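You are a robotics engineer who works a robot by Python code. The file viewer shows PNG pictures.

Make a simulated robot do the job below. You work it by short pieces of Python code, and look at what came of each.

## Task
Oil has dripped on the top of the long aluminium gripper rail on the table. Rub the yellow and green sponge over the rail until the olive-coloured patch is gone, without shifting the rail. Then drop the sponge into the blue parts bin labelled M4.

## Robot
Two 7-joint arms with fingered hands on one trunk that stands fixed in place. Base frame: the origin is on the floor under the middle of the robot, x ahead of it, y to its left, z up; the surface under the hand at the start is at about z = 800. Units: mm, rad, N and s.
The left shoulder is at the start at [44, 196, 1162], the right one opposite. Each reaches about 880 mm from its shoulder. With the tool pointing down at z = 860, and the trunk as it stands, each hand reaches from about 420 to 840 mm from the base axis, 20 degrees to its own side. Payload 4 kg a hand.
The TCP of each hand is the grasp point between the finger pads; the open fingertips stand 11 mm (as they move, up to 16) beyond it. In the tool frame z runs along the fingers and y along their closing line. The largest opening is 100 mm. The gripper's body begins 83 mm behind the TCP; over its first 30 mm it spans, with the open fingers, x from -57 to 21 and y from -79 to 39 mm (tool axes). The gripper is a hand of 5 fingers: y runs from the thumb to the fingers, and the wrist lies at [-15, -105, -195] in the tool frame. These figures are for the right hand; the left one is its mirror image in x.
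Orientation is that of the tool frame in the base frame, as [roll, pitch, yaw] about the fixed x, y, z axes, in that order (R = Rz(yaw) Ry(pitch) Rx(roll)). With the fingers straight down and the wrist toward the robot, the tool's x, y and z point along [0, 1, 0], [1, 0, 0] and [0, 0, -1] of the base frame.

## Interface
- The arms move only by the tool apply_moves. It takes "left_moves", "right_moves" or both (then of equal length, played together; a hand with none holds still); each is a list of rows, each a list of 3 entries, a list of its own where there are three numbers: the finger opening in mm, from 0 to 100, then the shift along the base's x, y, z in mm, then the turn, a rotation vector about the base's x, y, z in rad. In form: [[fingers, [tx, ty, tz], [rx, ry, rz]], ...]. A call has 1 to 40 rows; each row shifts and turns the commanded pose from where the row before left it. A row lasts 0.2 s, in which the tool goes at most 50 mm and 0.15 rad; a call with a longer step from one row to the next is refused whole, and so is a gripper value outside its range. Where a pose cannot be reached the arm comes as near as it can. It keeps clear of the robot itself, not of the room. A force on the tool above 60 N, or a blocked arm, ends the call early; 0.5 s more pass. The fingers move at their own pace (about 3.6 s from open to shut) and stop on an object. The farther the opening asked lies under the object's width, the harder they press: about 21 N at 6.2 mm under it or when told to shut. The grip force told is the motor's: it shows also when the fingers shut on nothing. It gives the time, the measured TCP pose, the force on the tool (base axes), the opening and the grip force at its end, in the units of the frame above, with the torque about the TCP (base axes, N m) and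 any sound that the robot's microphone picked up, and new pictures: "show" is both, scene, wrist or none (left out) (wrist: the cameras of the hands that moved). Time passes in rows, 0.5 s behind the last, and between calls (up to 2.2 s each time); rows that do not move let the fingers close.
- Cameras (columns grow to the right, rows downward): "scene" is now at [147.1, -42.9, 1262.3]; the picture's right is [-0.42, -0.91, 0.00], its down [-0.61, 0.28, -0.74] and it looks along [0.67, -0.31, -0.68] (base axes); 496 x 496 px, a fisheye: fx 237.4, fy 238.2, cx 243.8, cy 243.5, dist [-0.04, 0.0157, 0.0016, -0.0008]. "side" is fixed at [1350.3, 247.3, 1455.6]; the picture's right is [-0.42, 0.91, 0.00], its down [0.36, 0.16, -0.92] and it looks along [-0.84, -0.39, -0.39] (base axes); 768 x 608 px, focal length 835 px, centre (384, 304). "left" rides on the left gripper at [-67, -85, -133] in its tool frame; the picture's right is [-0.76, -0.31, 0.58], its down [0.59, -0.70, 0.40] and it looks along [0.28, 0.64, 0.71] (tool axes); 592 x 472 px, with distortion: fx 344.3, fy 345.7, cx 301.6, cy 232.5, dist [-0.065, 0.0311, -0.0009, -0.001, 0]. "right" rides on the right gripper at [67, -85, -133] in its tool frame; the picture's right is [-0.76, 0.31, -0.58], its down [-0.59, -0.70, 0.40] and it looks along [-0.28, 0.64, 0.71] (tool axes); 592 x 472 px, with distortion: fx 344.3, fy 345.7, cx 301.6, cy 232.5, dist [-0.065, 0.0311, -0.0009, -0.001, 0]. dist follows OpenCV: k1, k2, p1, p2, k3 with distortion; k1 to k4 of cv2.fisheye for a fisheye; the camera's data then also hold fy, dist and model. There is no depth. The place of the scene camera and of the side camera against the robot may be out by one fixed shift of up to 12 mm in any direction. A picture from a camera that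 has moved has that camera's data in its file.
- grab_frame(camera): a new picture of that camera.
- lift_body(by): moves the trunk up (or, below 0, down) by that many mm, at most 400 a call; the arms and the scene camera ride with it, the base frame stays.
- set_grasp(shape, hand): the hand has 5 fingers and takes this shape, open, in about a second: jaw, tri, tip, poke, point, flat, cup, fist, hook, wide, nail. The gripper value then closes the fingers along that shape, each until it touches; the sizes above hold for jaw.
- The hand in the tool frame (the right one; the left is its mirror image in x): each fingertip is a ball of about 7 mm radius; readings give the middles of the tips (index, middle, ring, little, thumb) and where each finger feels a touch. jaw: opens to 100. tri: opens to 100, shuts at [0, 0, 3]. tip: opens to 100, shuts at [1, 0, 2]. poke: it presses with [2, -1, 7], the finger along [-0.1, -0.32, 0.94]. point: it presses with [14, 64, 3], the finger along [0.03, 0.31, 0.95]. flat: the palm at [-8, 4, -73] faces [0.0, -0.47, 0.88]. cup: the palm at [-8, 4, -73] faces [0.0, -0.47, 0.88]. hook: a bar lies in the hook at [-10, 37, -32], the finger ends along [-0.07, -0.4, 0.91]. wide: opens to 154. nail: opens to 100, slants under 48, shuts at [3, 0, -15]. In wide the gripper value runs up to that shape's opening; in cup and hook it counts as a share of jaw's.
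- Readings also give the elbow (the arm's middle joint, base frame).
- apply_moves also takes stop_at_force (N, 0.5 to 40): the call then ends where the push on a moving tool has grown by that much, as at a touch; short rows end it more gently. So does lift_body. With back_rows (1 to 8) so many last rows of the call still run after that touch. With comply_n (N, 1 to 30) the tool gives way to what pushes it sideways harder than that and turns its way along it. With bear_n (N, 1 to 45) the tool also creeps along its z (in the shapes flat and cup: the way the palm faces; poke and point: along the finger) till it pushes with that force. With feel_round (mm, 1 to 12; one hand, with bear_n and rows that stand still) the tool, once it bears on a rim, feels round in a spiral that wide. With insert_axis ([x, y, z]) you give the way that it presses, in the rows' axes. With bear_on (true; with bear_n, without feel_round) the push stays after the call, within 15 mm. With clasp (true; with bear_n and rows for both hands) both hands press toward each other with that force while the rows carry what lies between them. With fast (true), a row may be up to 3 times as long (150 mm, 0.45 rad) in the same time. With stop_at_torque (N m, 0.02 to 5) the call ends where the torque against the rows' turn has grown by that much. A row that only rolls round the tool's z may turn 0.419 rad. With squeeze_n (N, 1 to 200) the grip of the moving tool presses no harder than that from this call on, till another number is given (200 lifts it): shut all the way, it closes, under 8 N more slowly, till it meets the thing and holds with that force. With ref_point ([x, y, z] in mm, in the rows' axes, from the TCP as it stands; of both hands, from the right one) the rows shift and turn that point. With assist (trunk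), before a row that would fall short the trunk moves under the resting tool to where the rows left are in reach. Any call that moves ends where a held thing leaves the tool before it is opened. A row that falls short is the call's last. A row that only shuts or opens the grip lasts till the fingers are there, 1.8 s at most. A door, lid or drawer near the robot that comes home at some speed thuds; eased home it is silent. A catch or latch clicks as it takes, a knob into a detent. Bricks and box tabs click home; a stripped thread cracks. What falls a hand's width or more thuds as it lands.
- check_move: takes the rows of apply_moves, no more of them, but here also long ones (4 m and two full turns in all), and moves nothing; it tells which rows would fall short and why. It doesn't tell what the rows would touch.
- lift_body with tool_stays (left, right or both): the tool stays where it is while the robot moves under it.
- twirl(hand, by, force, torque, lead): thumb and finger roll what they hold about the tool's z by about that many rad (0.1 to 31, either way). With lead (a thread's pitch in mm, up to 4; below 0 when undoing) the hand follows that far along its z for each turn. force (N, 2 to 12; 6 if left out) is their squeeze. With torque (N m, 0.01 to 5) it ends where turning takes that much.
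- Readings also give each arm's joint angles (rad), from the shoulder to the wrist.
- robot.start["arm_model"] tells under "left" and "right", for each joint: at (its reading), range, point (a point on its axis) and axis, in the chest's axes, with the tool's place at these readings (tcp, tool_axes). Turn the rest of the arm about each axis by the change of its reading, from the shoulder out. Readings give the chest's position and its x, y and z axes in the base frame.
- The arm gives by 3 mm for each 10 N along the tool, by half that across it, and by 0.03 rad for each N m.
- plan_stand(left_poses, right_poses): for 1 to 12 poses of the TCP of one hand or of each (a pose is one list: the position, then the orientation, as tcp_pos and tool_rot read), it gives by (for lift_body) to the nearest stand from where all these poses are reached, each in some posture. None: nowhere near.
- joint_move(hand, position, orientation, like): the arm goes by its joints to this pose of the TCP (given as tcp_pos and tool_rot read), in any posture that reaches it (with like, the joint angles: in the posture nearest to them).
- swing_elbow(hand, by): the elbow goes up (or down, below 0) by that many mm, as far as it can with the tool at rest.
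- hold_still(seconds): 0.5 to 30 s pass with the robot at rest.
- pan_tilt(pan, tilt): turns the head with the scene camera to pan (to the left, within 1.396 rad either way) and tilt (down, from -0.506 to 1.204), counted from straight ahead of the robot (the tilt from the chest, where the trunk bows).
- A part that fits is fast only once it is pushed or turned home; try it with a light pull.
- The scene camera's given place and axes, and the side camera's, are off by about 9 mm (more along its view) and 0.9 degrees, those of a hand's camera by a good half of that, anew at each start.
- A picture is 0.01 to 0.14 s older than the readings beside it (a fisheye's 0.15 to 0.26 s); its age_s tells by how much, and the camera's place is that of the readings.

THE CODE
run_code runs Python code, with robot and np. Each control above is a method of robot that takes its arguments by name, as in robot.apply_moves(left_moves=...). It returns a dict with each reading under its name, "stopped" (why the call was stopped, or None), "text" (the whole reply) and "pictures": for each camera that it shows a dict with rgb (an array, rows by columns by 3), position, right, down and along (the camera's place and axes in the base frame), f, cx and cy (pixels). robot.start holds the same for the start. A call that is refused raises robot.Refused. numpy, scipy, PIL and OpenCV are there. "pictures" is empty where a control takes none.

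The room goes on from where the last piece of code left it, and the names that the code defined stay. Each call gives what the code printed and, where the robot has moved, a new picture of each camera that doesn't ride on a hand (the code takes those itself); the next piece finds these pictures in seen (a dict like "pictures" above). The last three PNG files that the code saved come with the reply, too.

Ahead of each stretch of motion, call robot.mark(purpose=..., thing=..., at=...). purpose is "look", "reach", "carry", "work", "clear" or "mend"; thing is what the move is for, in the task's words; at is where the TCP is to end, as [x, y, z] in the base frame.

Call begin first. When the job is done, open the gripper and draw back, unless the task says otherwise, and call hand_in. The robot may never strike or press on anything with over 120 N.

Request:
begin()

```text
The code runs in /workdir/runs/start0.
clock: 0.0
left_tcp_pos: [606.6, -4.8, 1185.2]
left_tool_rot: [-3.14, -0.001, 1.571]
left_force: [-0.1, 0.0, 0.6]
left_torque: [0.01, -0.02, -0.01]
left_gripper_width: 99.8
left_grasp_force: 0.0
left_shape: jaw
left_fingertips: [[-6.0, 55.1, 0.3], [11.1, 57.3, 4.0], [28.6, 58.2, -0.2], [42.8, 53.1, -21.3], [0.2, -57.3, 2.7]]
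left_joint angles: [1.566, 0.08, -0.709, 1.421, 0.62, -2.011, 0.768]
left_elbow: [388.6, 204.3, 1156.2]
right_tcp_pos: [488.1, -389.4, 1099.7]
right_tool_rot: [3.141, 0.0, 1.572]
right_force: [-0.9, -0.7, -0.1]
right_torque: [-0.02, 0.03, 0.01]
right_gripper_width: 100.1
right_grasp_force: 0.1
right_shape: jaw
right_fingertips: [[5.2, 55.3, 0.1], [-10.9, 56.4, 3.5], [-28.0, 56.8, 0.5], [-43.2, 53.0, -21.2], [-0.5, -58.6, 3.4]]
right_joint angles: [0.965, 1.267, -0.326, 1.958, 1.271, -1.614, 0.466]
right_elbow: [148.9, -522.0, 1112.5]
trunk travel left (down, up): [-361.0, 386.0]
chest position: [24.9, 1.1, 1164.1]
chest axes: [[0.9968, 0.0, -0.0801], [0.0, 1.0, 0.0001], [0.0801, -0.0001, 0.9968]]
head pan, tilt: [-0.435, 0.742]
at 0 s; pictures: scene, side
```

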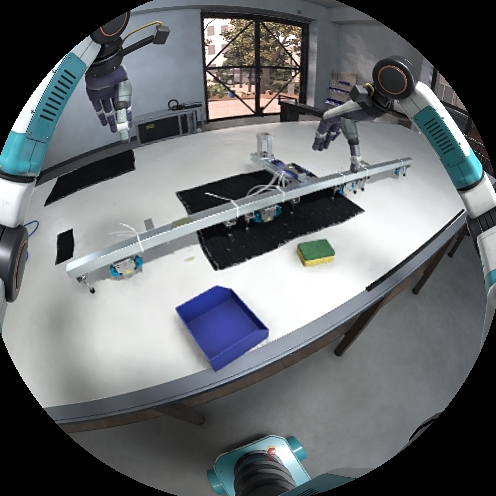

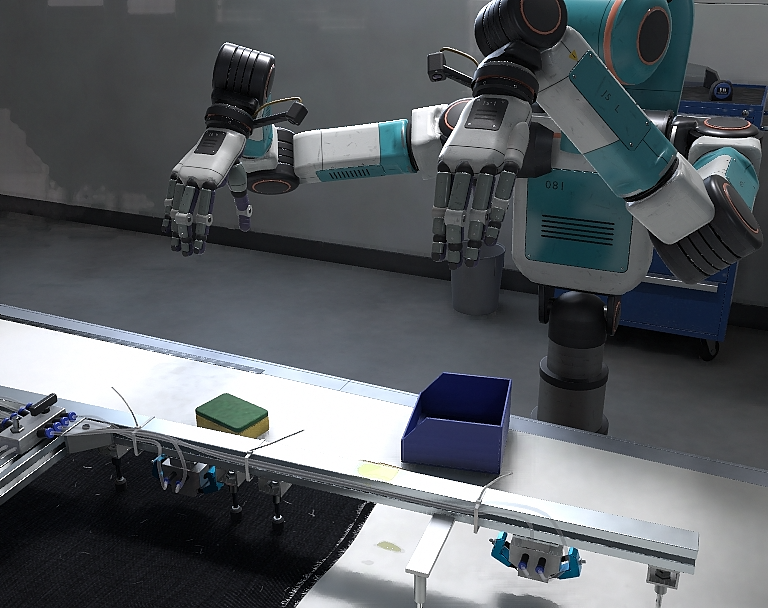

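```python
from PIL import Image
import cv2
print(robot.start.keys())
print(robot.start['arm_model'])
P={}
for c in ['scene','side','left','right']:
    r=robot.grab_frame(camera=c)
    p=r['pictures'][c]; P[c]=p
    print(c,{k:v for k,v in p.items() if k!='rgb'})
def save(p,name,box=None,s=2):
    im=Image.fromarray(np.array(p['rgb']).astype(np.uint8))
    if box: im=im.crop(box)
    im=im.resize((int(im.width*s),int(im.height*s)),Image.BICUBIC); im.save(name)
save(P['scene'],'a.png',s=2.5);save(P['left'],'b.png');save(P['right'],'c.png')
```

```text
dict_keys(['stopped', 'text', 'clock', 'left_tcp_pos', 'left_tool_rot', 'left_force', 'left_torque', 'left_gripper_width', 'left_grasp_force', 'left_shape', 'left_fingertips', 'left_joint angles', 'left_elbow', 'right_tcp_pos', 'right_tool_rot', 'right_force', 'right_torque', 'right_gripper_width', 'right_grasp_force', 'right_shape', 'right_fingertips', 'right_joint angles', 'right_elbow', 'trunk travel left (down, up)', 'chest position', 'chest axes', 'head pan, tilt', 'pictures', 'arm_model'])
{'left': {'at': [1.56539, 0.08063, -0.70808, 1.42035, 0.61907, -2.0101, 0.76829], 'range': [[-1.15192, 2.96706], [-0.40143, 2.56563], [-2.56563, 2.56563], [0.03491, 2.51327], [-2.86234, 2.86234], [-2.00713, 2.00713], [-3.00197, 3.00197]], 'point': [[19.5, 125.4, 0.3], [19.5, 196.4, 0.2], [122.1, 204.7, -0.3], [363.3, 204.3, 21.6], [413.8, 145.9, 94.0], [457.9, 10.4, 255.6], [494.4, 10.5, 214.5]], 'axis': [[0.0, -1.0, 0.0001], [0.0051, 0.0001, 1.0], [-0.9967, -0.0806, 0.0051], [0.0579, -0.7572, -0.6506], [-0.2049, 0.6288, -0.7501], [-0.5198, -0.7192, -0.461], [-0.6635, -0.0001, 0.7482]], 'slides': [False, False, False, False, False, False, False], 'tcp': [578.3, -4.5, 69.7], 'tool_axes': [[-0.0002, 1.0, -0.0001], [0.9968, 0.0002, 0.0796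], [0.0796, -0.0001, -0.9968]]}, 'right': {'at': [0.96587, 1.26728, -0.32568, 1.95791, 1.2706, -1.61495, 0.46548], 'range': [[-1.15192, 2.96706], [-0.40143, 2.56563], [-2.56563, 2.56563], [0.03491, 2.51327], [-2.86234, 2.86234], [-2.00713, 2.00713], [-3.00197, 3.00197]], 'point': [[19.5, -125.0, 0.3], [19.5, -196.0, 0.3], [44.8, -294.3, -17.2], [127.9, -520.6, -39.5], [208.6, -500.9, 26.0], [346.2, -404.2, 160.7], [382.6, -404.2, 119.6]], 'axis': [[0.0, -1.0, 0.0001], [-0.5684, -0.0001, -0.8227], [0.2459, -0.9543, -0.1698], [-0.562, -0.2831, 0.7772], [0.6384, 0.4489, 0.6252], [0.3362, -0.8933, 0.2982], [0.6635, 0.0, -0.7481]], 'slides': [False, False, False, False, False, False, False], 'tcp': [466.5, -389.2, -25.2], 'tool_axes': [[-0.0005, 1.0, -0.0004], [0.9968, 0.0005, 0.0797], [0.0797, -0.0004, -0.9968]]}}
scene {'position': array([ 147.1,  -42.9, 1262.3]), 'right': array([-0.4212, -0.907 ,  0.    ]), 'down': array([-0.6136,  0.2849, -0.7364]), 'along': array([ 0.6679, -0.3102, -0.6765]), 'f': 237.4, 'cx': 243.8, 'cy': 243.5, 'fy': 238.2, 'dist': array([-0.04  ,  0.0157,  0.0016, -0.0008]), 'model': 'fisheye', 'age_s': 0.184}
side {'position': array([1350.3,  247.3, 1455.6]), 'right': array([-0.4185,  0.9082,  0.    ]), 'down': array([ 0.3554,  0.1638, -0.9202]), 'along': array([-0.8358, -0.3852, -0.3913]), 'f': 835.2, 'cx': 384.0, 'cy': 304.0, 'age_s': 0.039}
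left {'position': array([ 523.1,  -71.1, 1319.8]), 'right': array([-0.307 , -0.757 , -0.5768]), 'down': array([-0.7044,  0.5883, -0.3972]), 'along': array([ 0.64  ,  0.2843, -0.7139]), 'f': 344.3, 'cx': 301.6, 'cy': 232.5, 'fy': 345.7, 'dist': array([-0.065 ,  0.0311, -0.0009, -0.001 ,  0.    ]), 'model': 'radial', 'age_s': 0.052}
right {'position': array([ 402. , -323. , 1232.2]), 'right': array([ 0.3083, -0.7567,  0.5766]), 'down': array([-0.7028, -0.5897, -0.3981]), 'along': array([ 0.6412, -0.2824, -0.7135]), 'f': 344.3, 'cx': 301.6, 'cy': 232.5, 'fy': 345.7, 'dist': array([-0.065 ,  0.0311, -0.0009, -0.001 ,  0.    ]), 'model': 'radial', 'age_s': 0.029}
at 0 s; pictures: a.png, b.png, c.png
```

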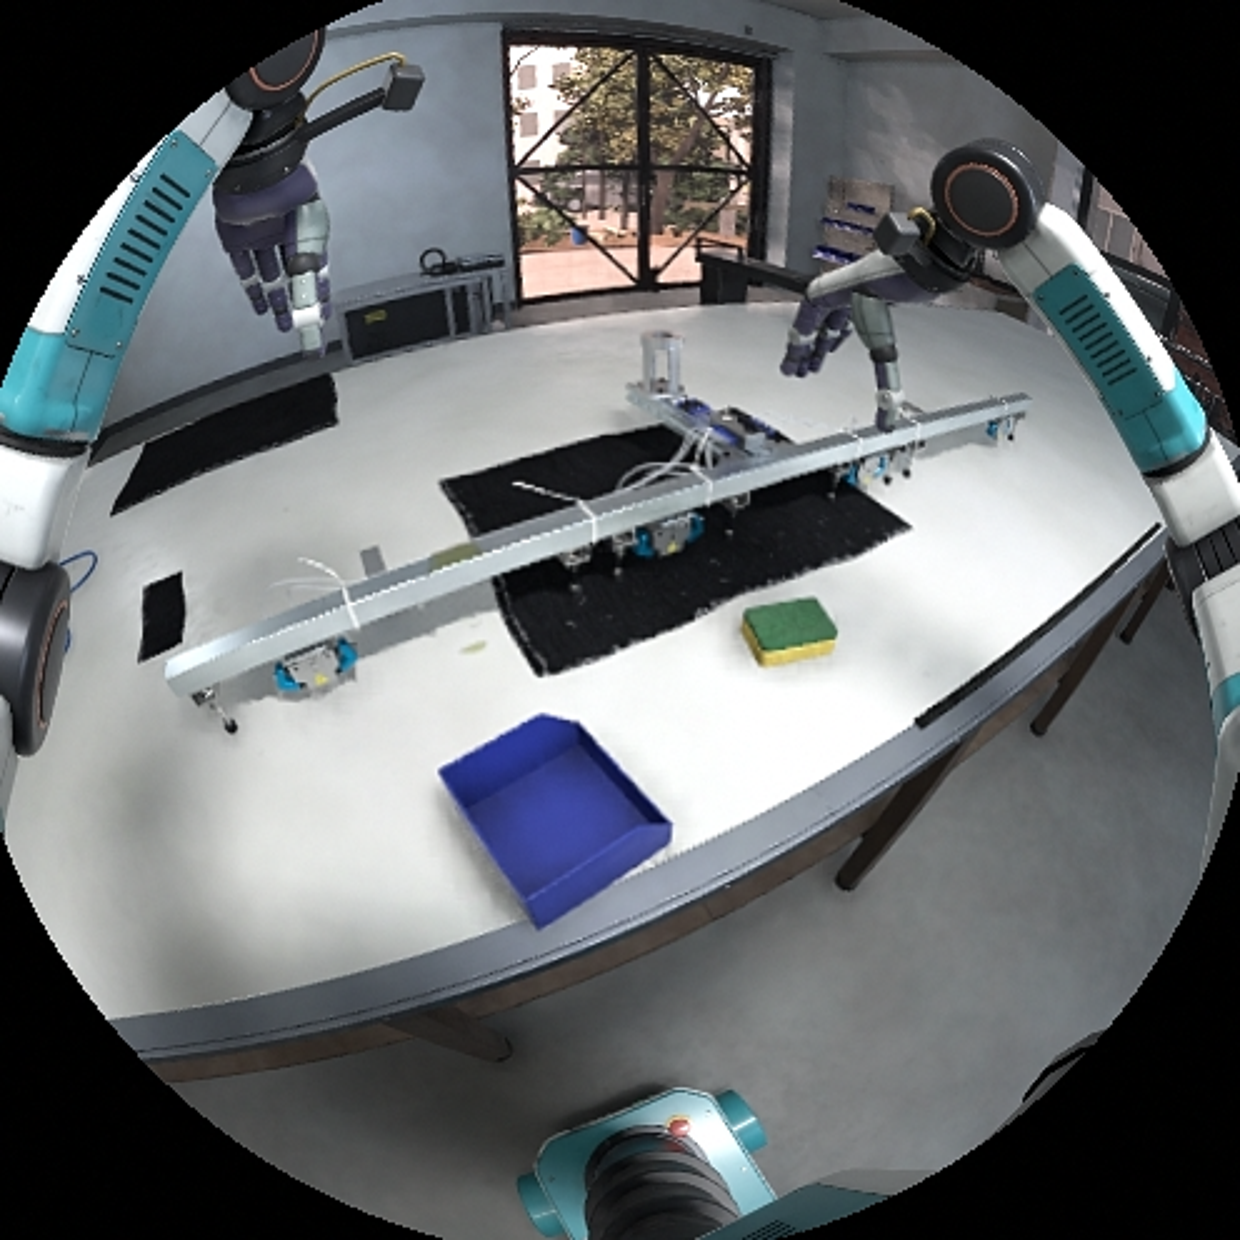

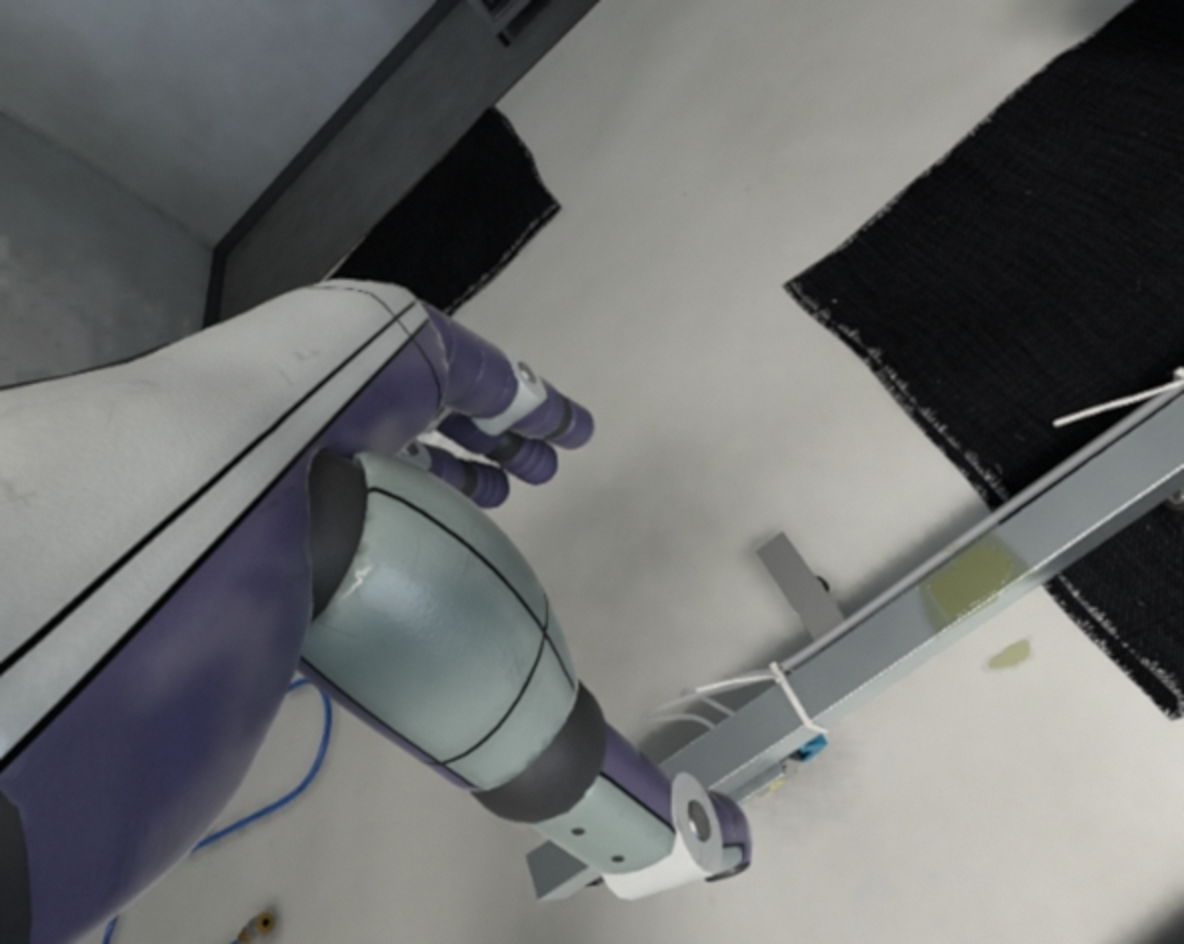

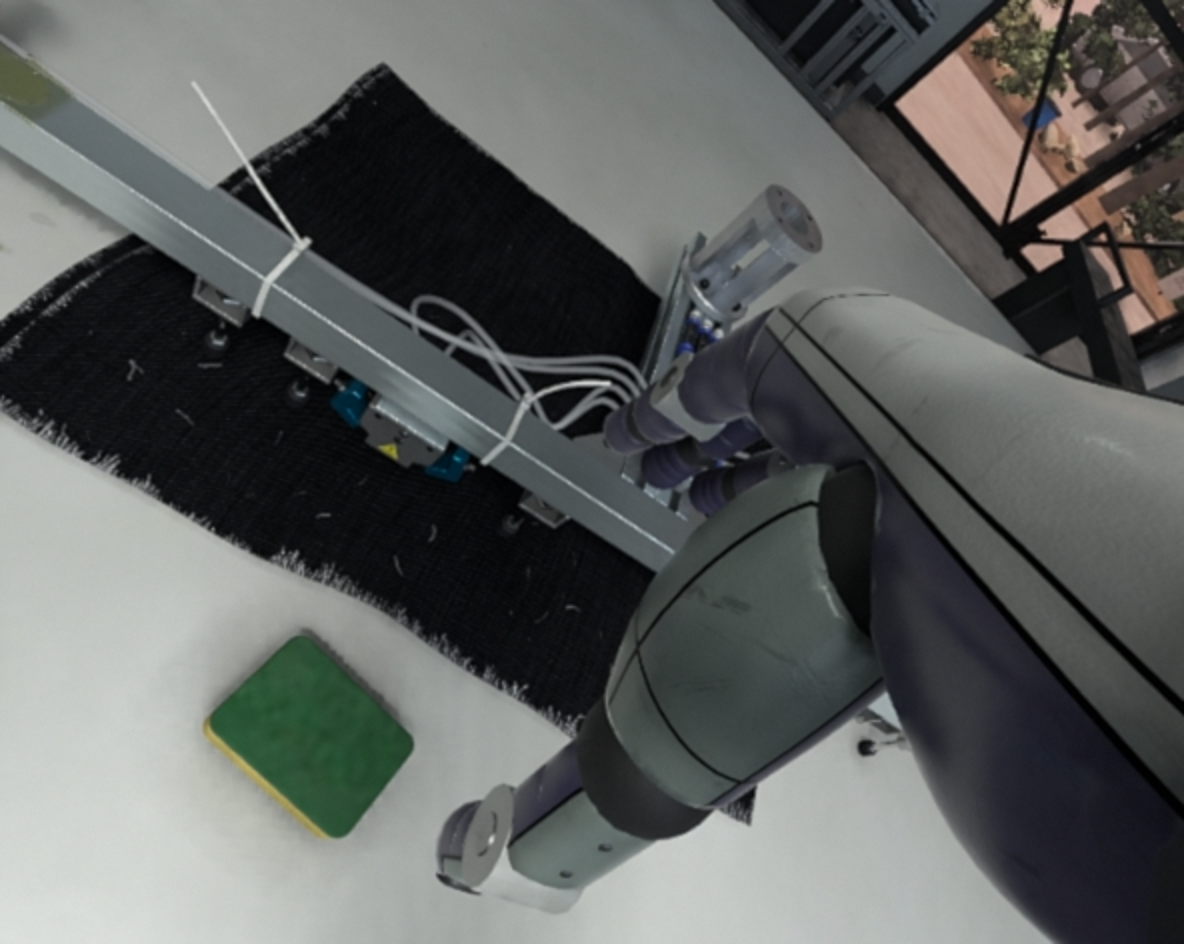

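```python
save(P['side'],'a.png',box=(170,350,570,608),s=4)
save(P['scene'],'b.png',box=(150,190,350,390),s=6)
save(P['left'],'c.png',box=(340,160,592,420),s=5)
```

```text
at 0 s; pictures: a.png, b.png, c.png
```

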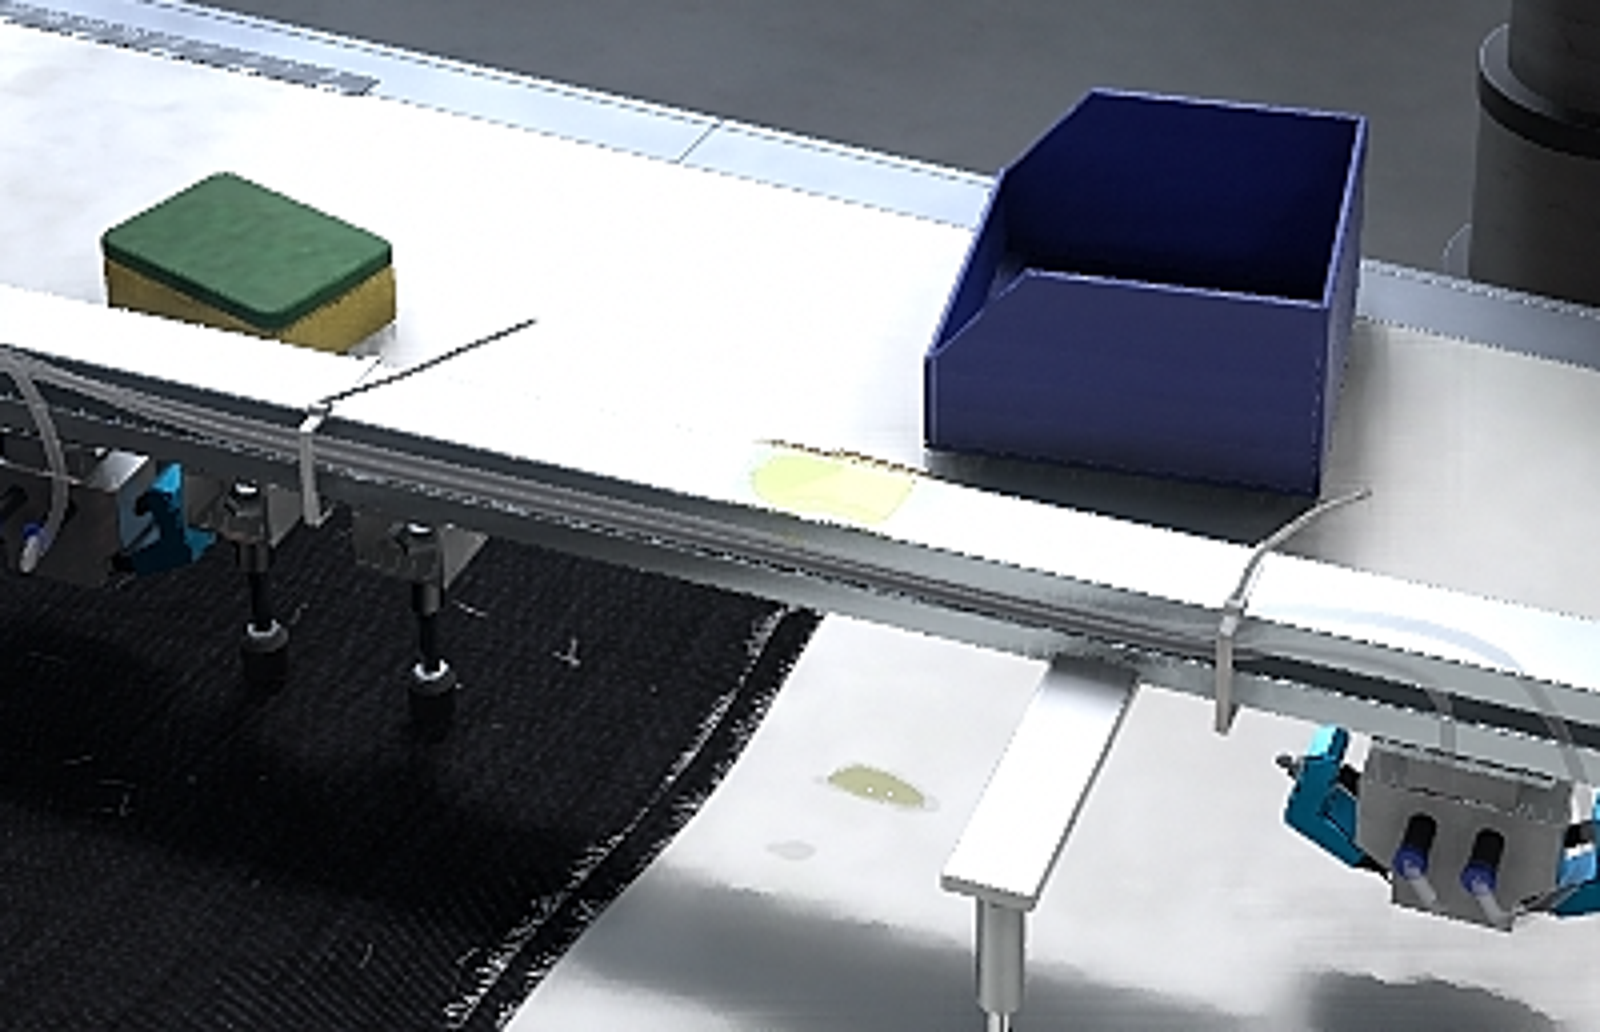

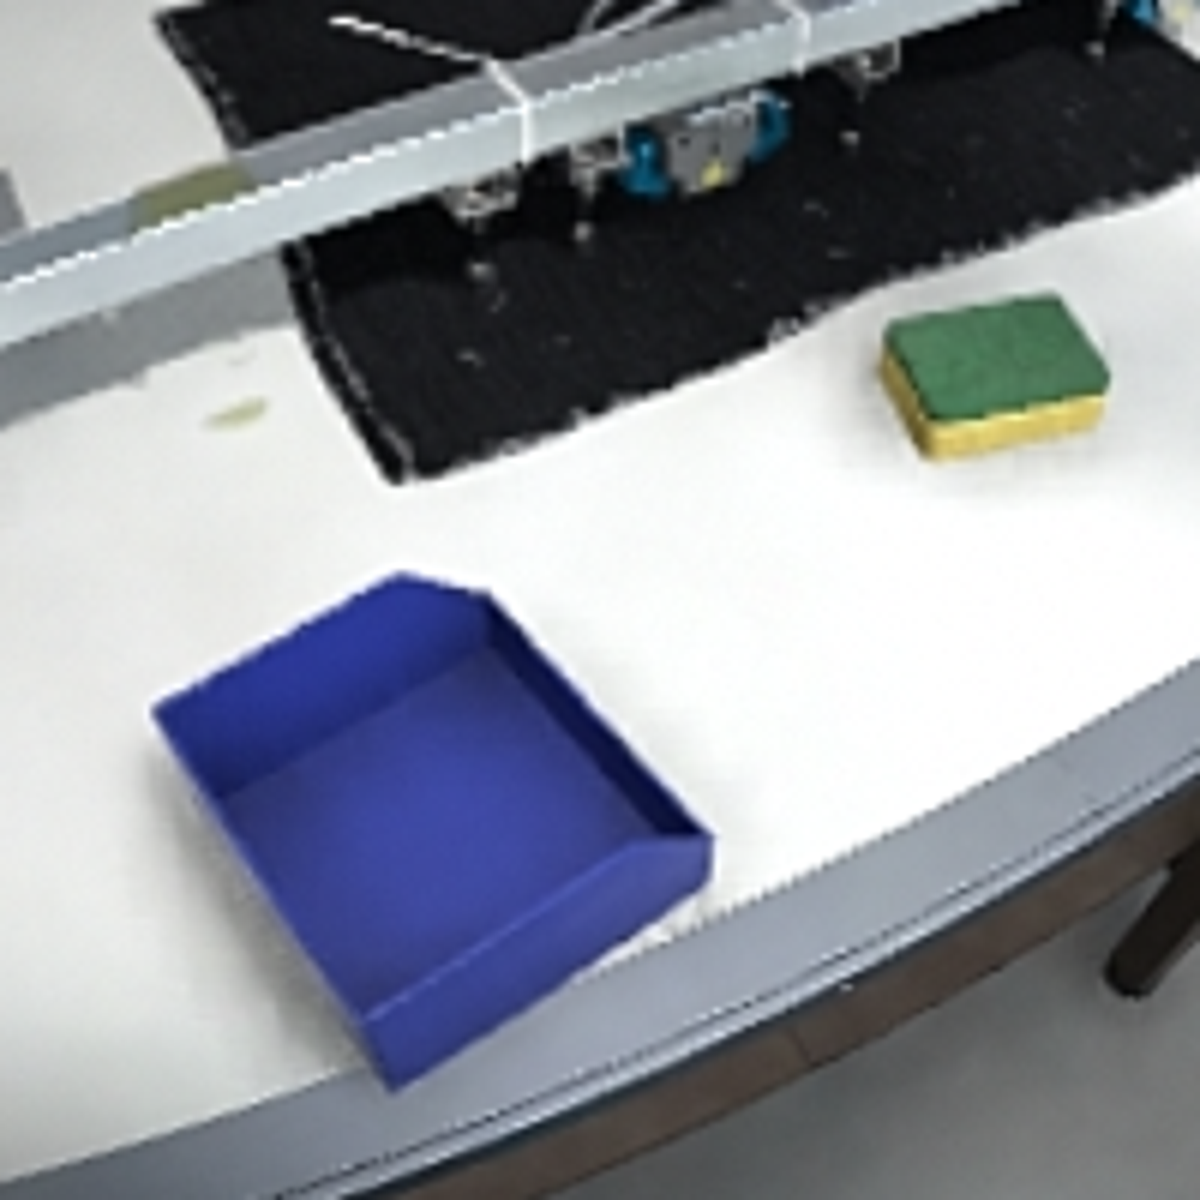

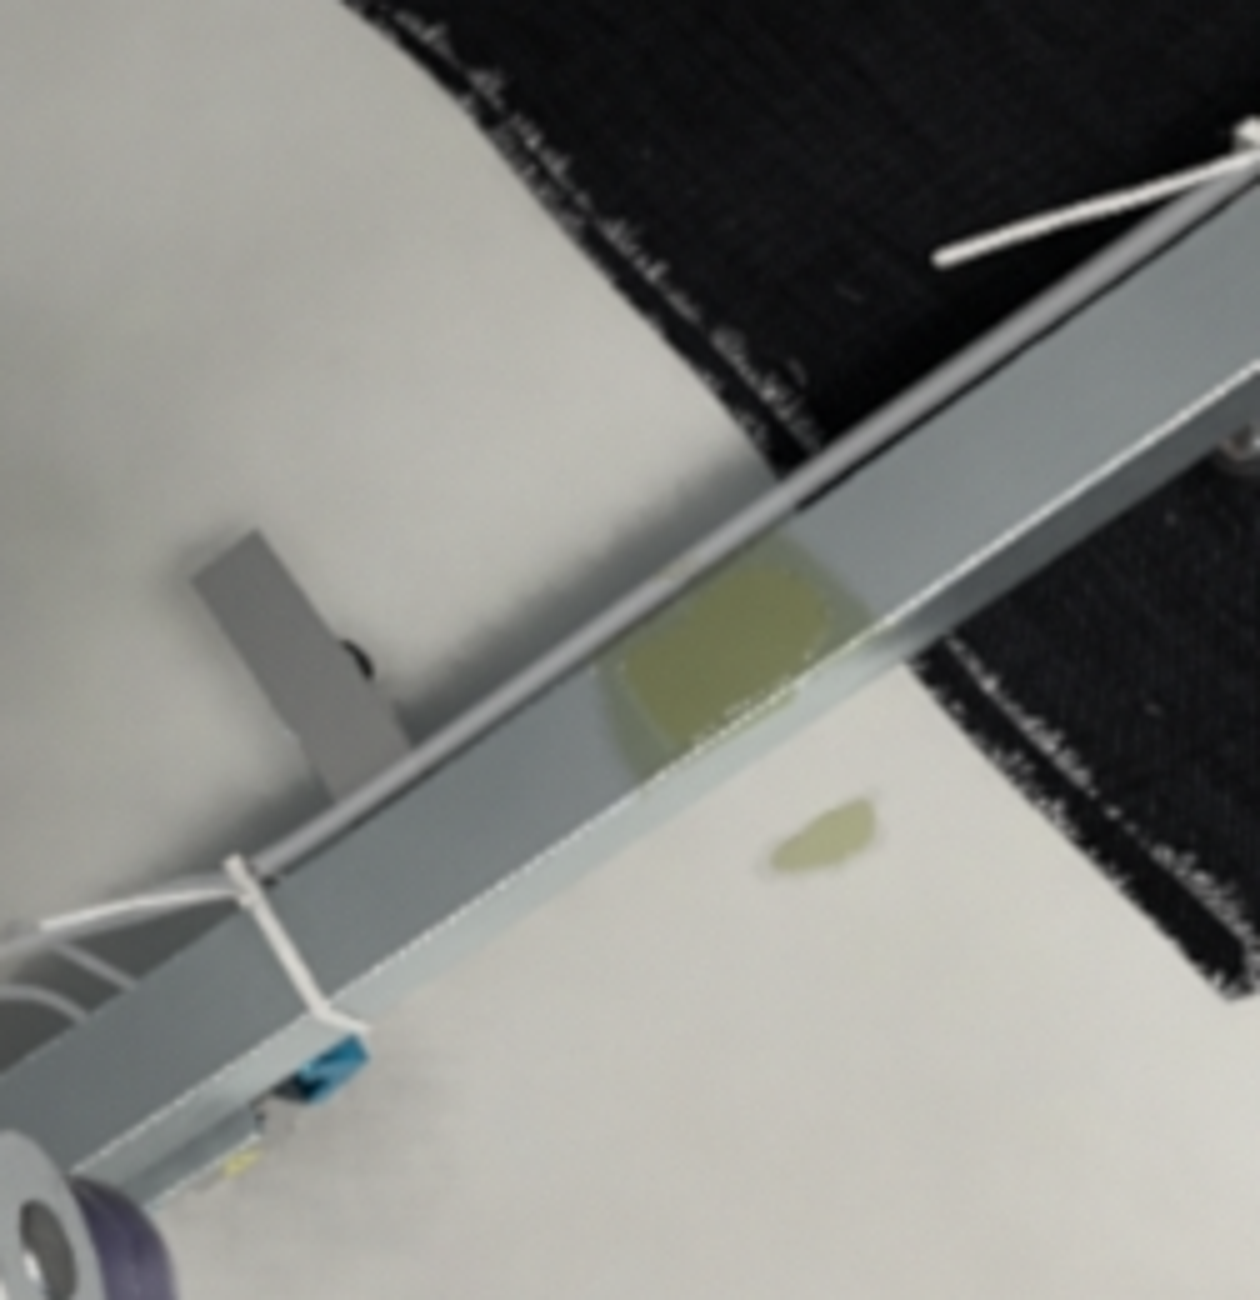

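```python
def ray(p,u,v):
    K=np.array([[p['f'],0,p['cx']],[0,p.get('fy',p['f']),p['cy']],[0,0,1.]])
    pt=np.array([[[u,v]]],float)
    m=p.get('model')
    if m=='fisheye': x,y=cv2.fisheye.undistortPoints(pt,K,np.array(p['dist'],float))[0,0]
    elif m=='radial': x,y=cv2.undistortPoints(pt,K,np.array(p['dist'],float))[0,0]
    else: x,y=(u-p['cx'])/p['f'],(v-p['cy'])/p['f']
    d=x*np.array(p['right'])+y*np.array(p['down'])+np.array(p['along'])
    return np.array(p['position'],float),d/np.linalg.norm(d)
def proj(p,X):
    X=np.atleast_2d(np.array(X,float))-p['position']
    c=np.stack([X@p['right'],X@p['down'],X@p['along']],1)
    K=np.array([[p['f'],0,p['cx']],[0,p.get('fy',p['f']),p['cy']],[0,0,1.]])
    m=p.get('model')
    if m=='fisheye': return cv2.fisheye.projectPoints(c[:,None,:],np.zeros(3),np.zeros(3),K,np.array(p['dist'],float))[0][:,0]
    d=np.array(p['dist'],float) if m else np.zeros(5)
    return cv2.projectPoints(c,np.zeros(3),np.zeros(3),K,d)[0][:,0]
def onz(p,u,v,z):
    o,d=ray(p,u,v); return o+d*(z-o[2])/d[2]
def tri(obs):
    A=np.zeros((3,3));b=np.zeros(3);R=[]
    for p,u,v in obs:
        o,d=ray(p,u,v);M=np.eye(3)-np.outer(d,d);A+=M;b+=M@o;R.append((o,M))
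    X=np.linalg.solve(A,b)
    return X.round(1),[round(float(np.linalg.norm(M@(X-o))),1) for o,M in R]
np.set_printoptions(suppress=True,precision=2,linewidth=160)
S=lambda u,v:(P['side'],170+u/4-.5,350+v/4-.5)
C=lambda u,v:(P['scene'],150+u/6-.5,190+v/6-.5)
C2=lambda u,v:(P['scene'],u/2.5-.5,v/2.5-.5)
L=lambda u,v:(P['left'],340+u/5-.5,160+v/5-.5)
L2=lambda u,v:(P['left'],u/2-.5,v/2-.5)
R2=lambda u,v:(P['right'],u/2-.5,v/2-.5)
F={
'tie tip':[S(536,320),C(335,20),L(936,260),R2(194,83)],
'drop':[S(877,786),C(238,412),L(828,840)],
'patch':[S(832,486),C(192,195),L(725,655)],
'mat far':[C(157,8),L2(785,286),R2(384,63)],
'mat near':[C(398,486),L(1230,998)],
'tie head':[S(316,412),C(497,67),L(1248,132),R2(304,244)],
'tie2 head':[S(1232,612),L(238,880),C2(343,592)],
'tie2 tip':[S(1370,492),L(42,924),C2(300,560)],
'sp near-left':[S(398,245),C(925,425),R2(203,722)],
'sp far-left':[S(275,322),C(882,325),R2(303,630)],
'sp far-right':[S(98,238),C(1055,290),R2(419,742)],
'sp near-right':[S(225,168),C(1114,385),R2(338,843)],
'bin back near':[S(1364,118),C(362,1020)],
'bin back far':[S(1326,305),C(153,712)],
'bin front far':[S(930,355),C(487,592)],
'bin front near':[S(1002,172),C(712,835)],
'bin top far':[S(1028,270),C(402,572)],
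'bin top near':[S(1094,90),C(635,843)],
}
for k,o in F.items(): print(k,*tri(o))
save(P['right'],'a.png',box=(80,290,240,440),s=7)
save(P['side'],'b.png',s=2)
```

```text
tie tip [ 670.3 -163.7  965.4] [4.1, 14.9, 12.1, 4.1]
drop [625.1 -83.8 800. ] [5.2, 13.4, 13.7]
patch [643.3 -88.3 914.4] [5.6, 12.6, 12.8]
mat far [1018.5 -125.5  802.3] [14.9, 9.5, 6.0]
mat near [ 565.3 -139.7  772.2] [12.4, 12.4]
tie head [ 674.9 -236.2  917.9] [4.7, 17.1, 14.7, 4.7]
tie2 head [653.1  32.7 912.7] [8.0, 16.8, 17.3]
tie2 tip [653.5  65.2 961.8] [7.2, 13.5, 15.5]
sp near-left [ 457.4 -347.2  834.5] [2.0, 8.9, 9.4]
sp far-left [ 518.3 -362.5  834.2] [1.0, 11.0, 10.7]
sp far-right [ 498.9 -451.3  836.1] [0.6, 11.0, 10.7]
sp near-right [ 436.9 -437.3  835.7] [1.4, 10.7, 11.2]
bin back near [290.8 -42.5 876.5] [5.1, 5.1]
bin back far [417.2 -16.3 873.6] [4.2, 4.2]
bin front far [ 445.2 -146.1  836.8] [3.6, 3.6]
bin front near [ 319.2 -172.1  839.1] [4.2, 4.2]
bin top far [ 438.3 -113.4  874.8] [3.5, 3.5]
bin top near [ 311.4 -138.6  877.3] [3.7, 3.7]
at 0 s; pictures: a.png, b.png
```

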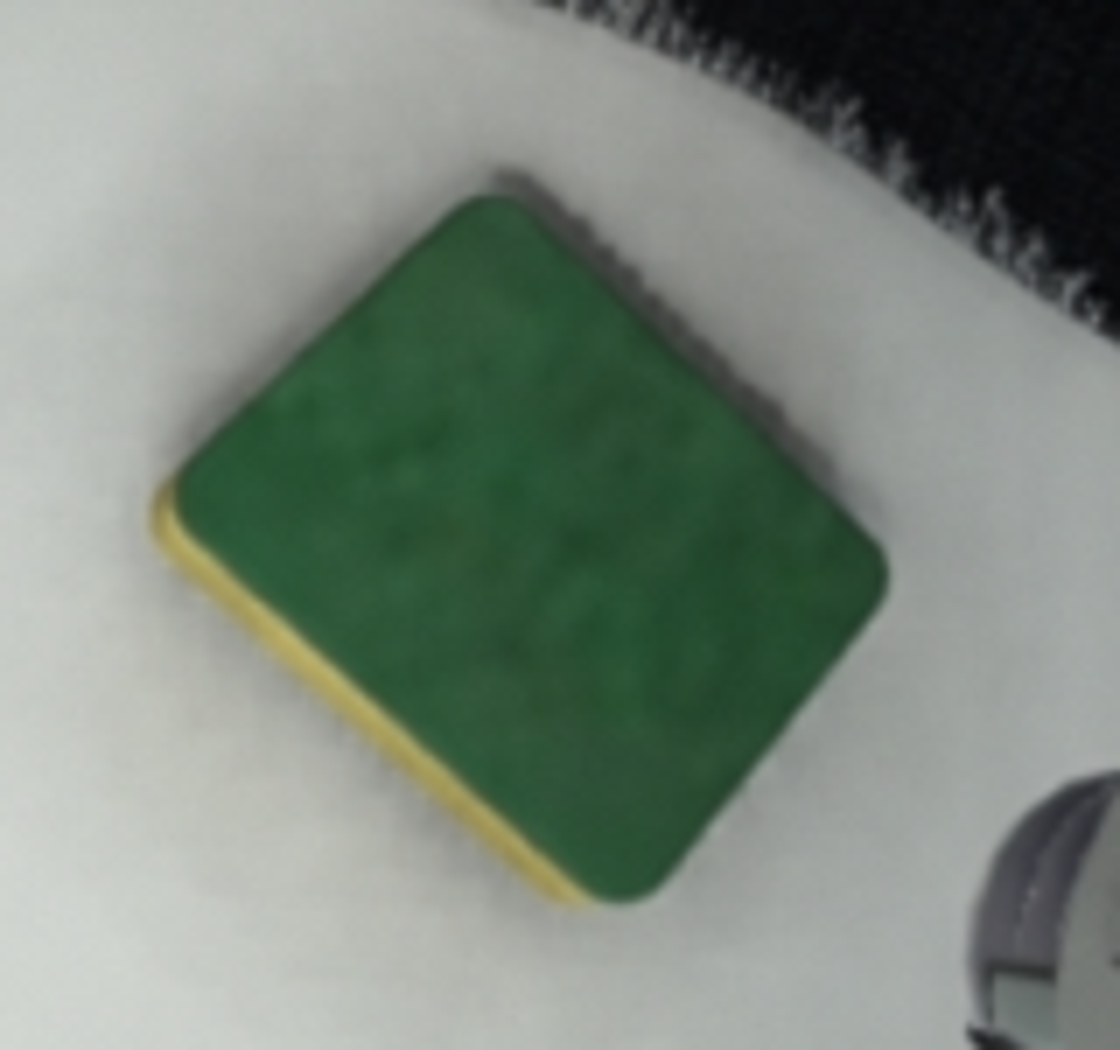

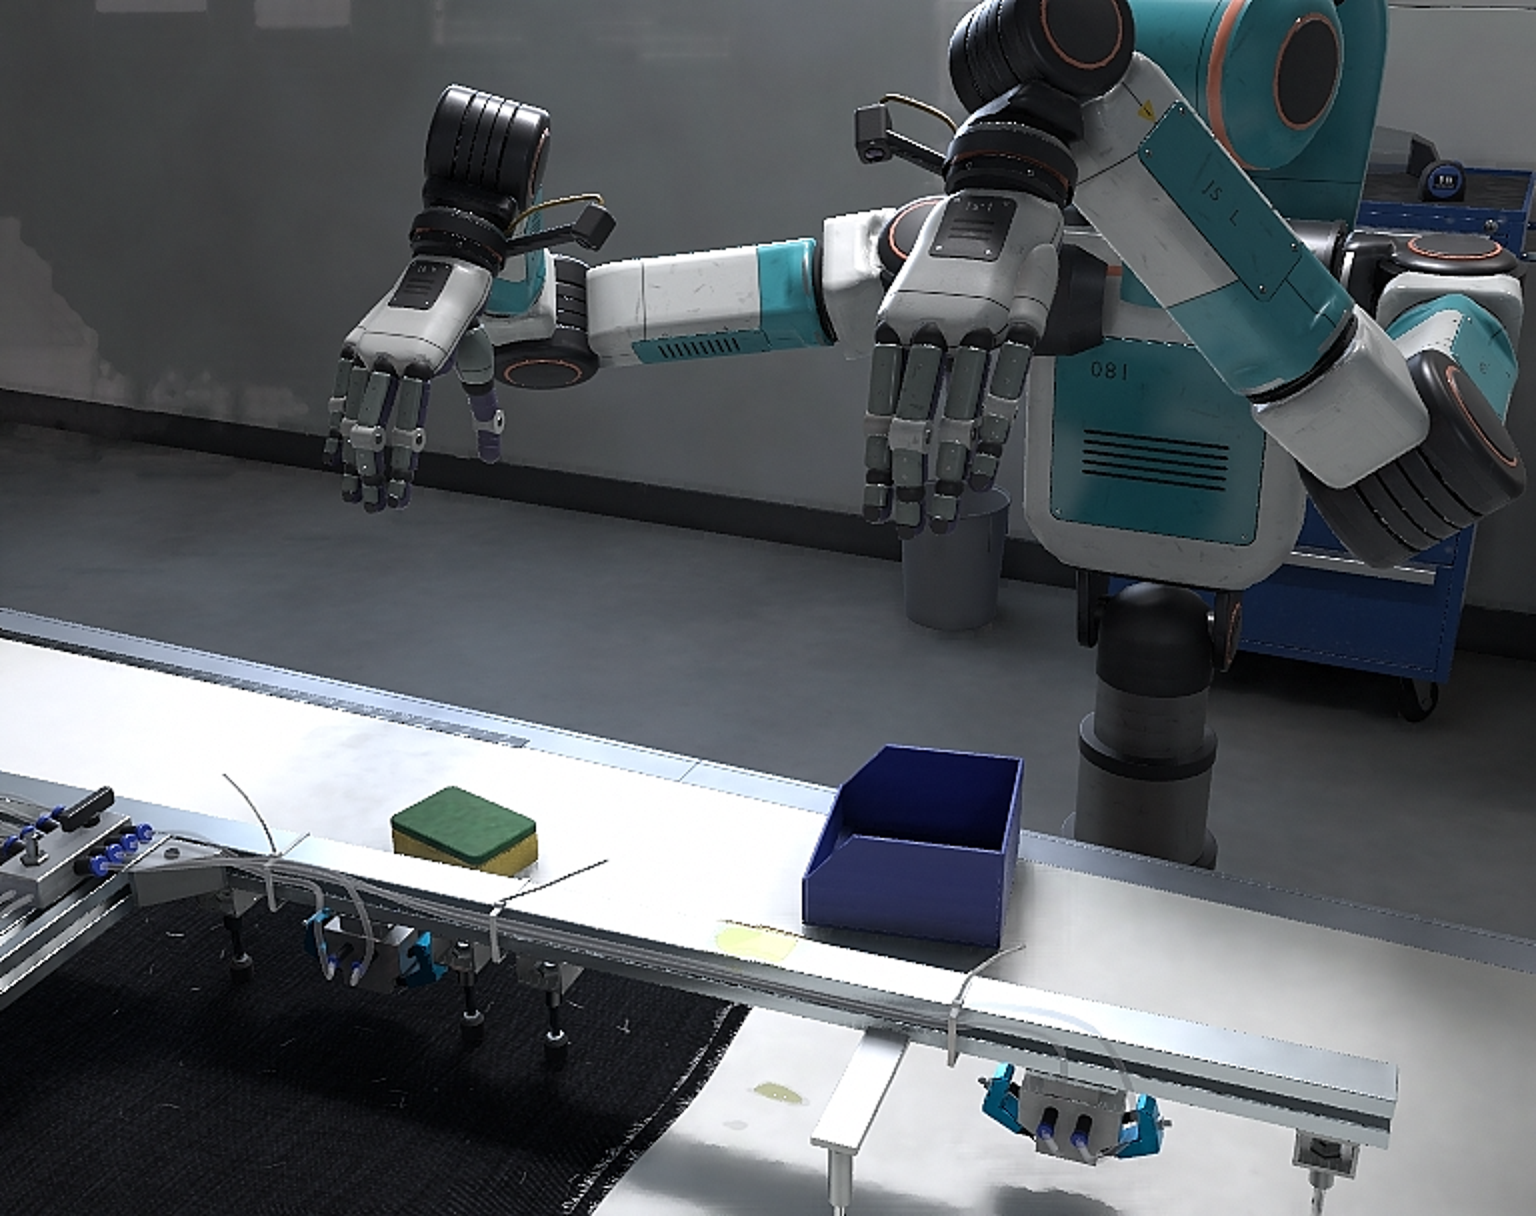

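```python
from scipy.spatial.transform import Rotation as Rot
from PIL import ImageDraw
st=robot.start
def Rm(r): return Rot.from_euler('xyz',r).as_matrix()
def tips(r,h): return np.array(r[h+'_tcp_pos'])+np.array(r[h+'_fingertips'])@Rm(r[h+'_tool_rot']).T
def over(p,pts,box,s):
    im=Image.fromarray(np.array(p['rgb']).astype(np.uint8)).crop(box); im=im.resize((int(im.width*s),int(im.height*s)),Image.BICUBIC)
    d=ImageDraw.Draw(im)
    for u,v in proj(p,pts):
        x,y=(u+.5-box[0])*s,(v+.5-box[1])*s; d.ellipse([x-3,y-3,x+3,y+3],fill='red')
    return im
T=np.vstack([tips(st,'left'),tips(st,'right')])
W=Image.new('RGB',(1200,1200))
W.paste(over(P['scene'],T,(85,90,145,150),10),(0,0));W.paste(over(P['scene'],T,(305,120,365,180),10),(600,0))
W.paste(over(P['side'],T,(155,180,255,280),6),(0,600));W.paste(over(P['side'],T,(420,190,520,290),6),(600,600));W.save('a.png')
W=Image.new('RGB',(1400,1120))
W.paste(over(P['left'],T[:5],(215,180,390,460),4),(0,0));W.paste(over(P['right'],T[5:],(205,180,380,460),4),(700,0));W.save('b.png')
```

```text
at 0 s; pictures: a.png, b.png
```

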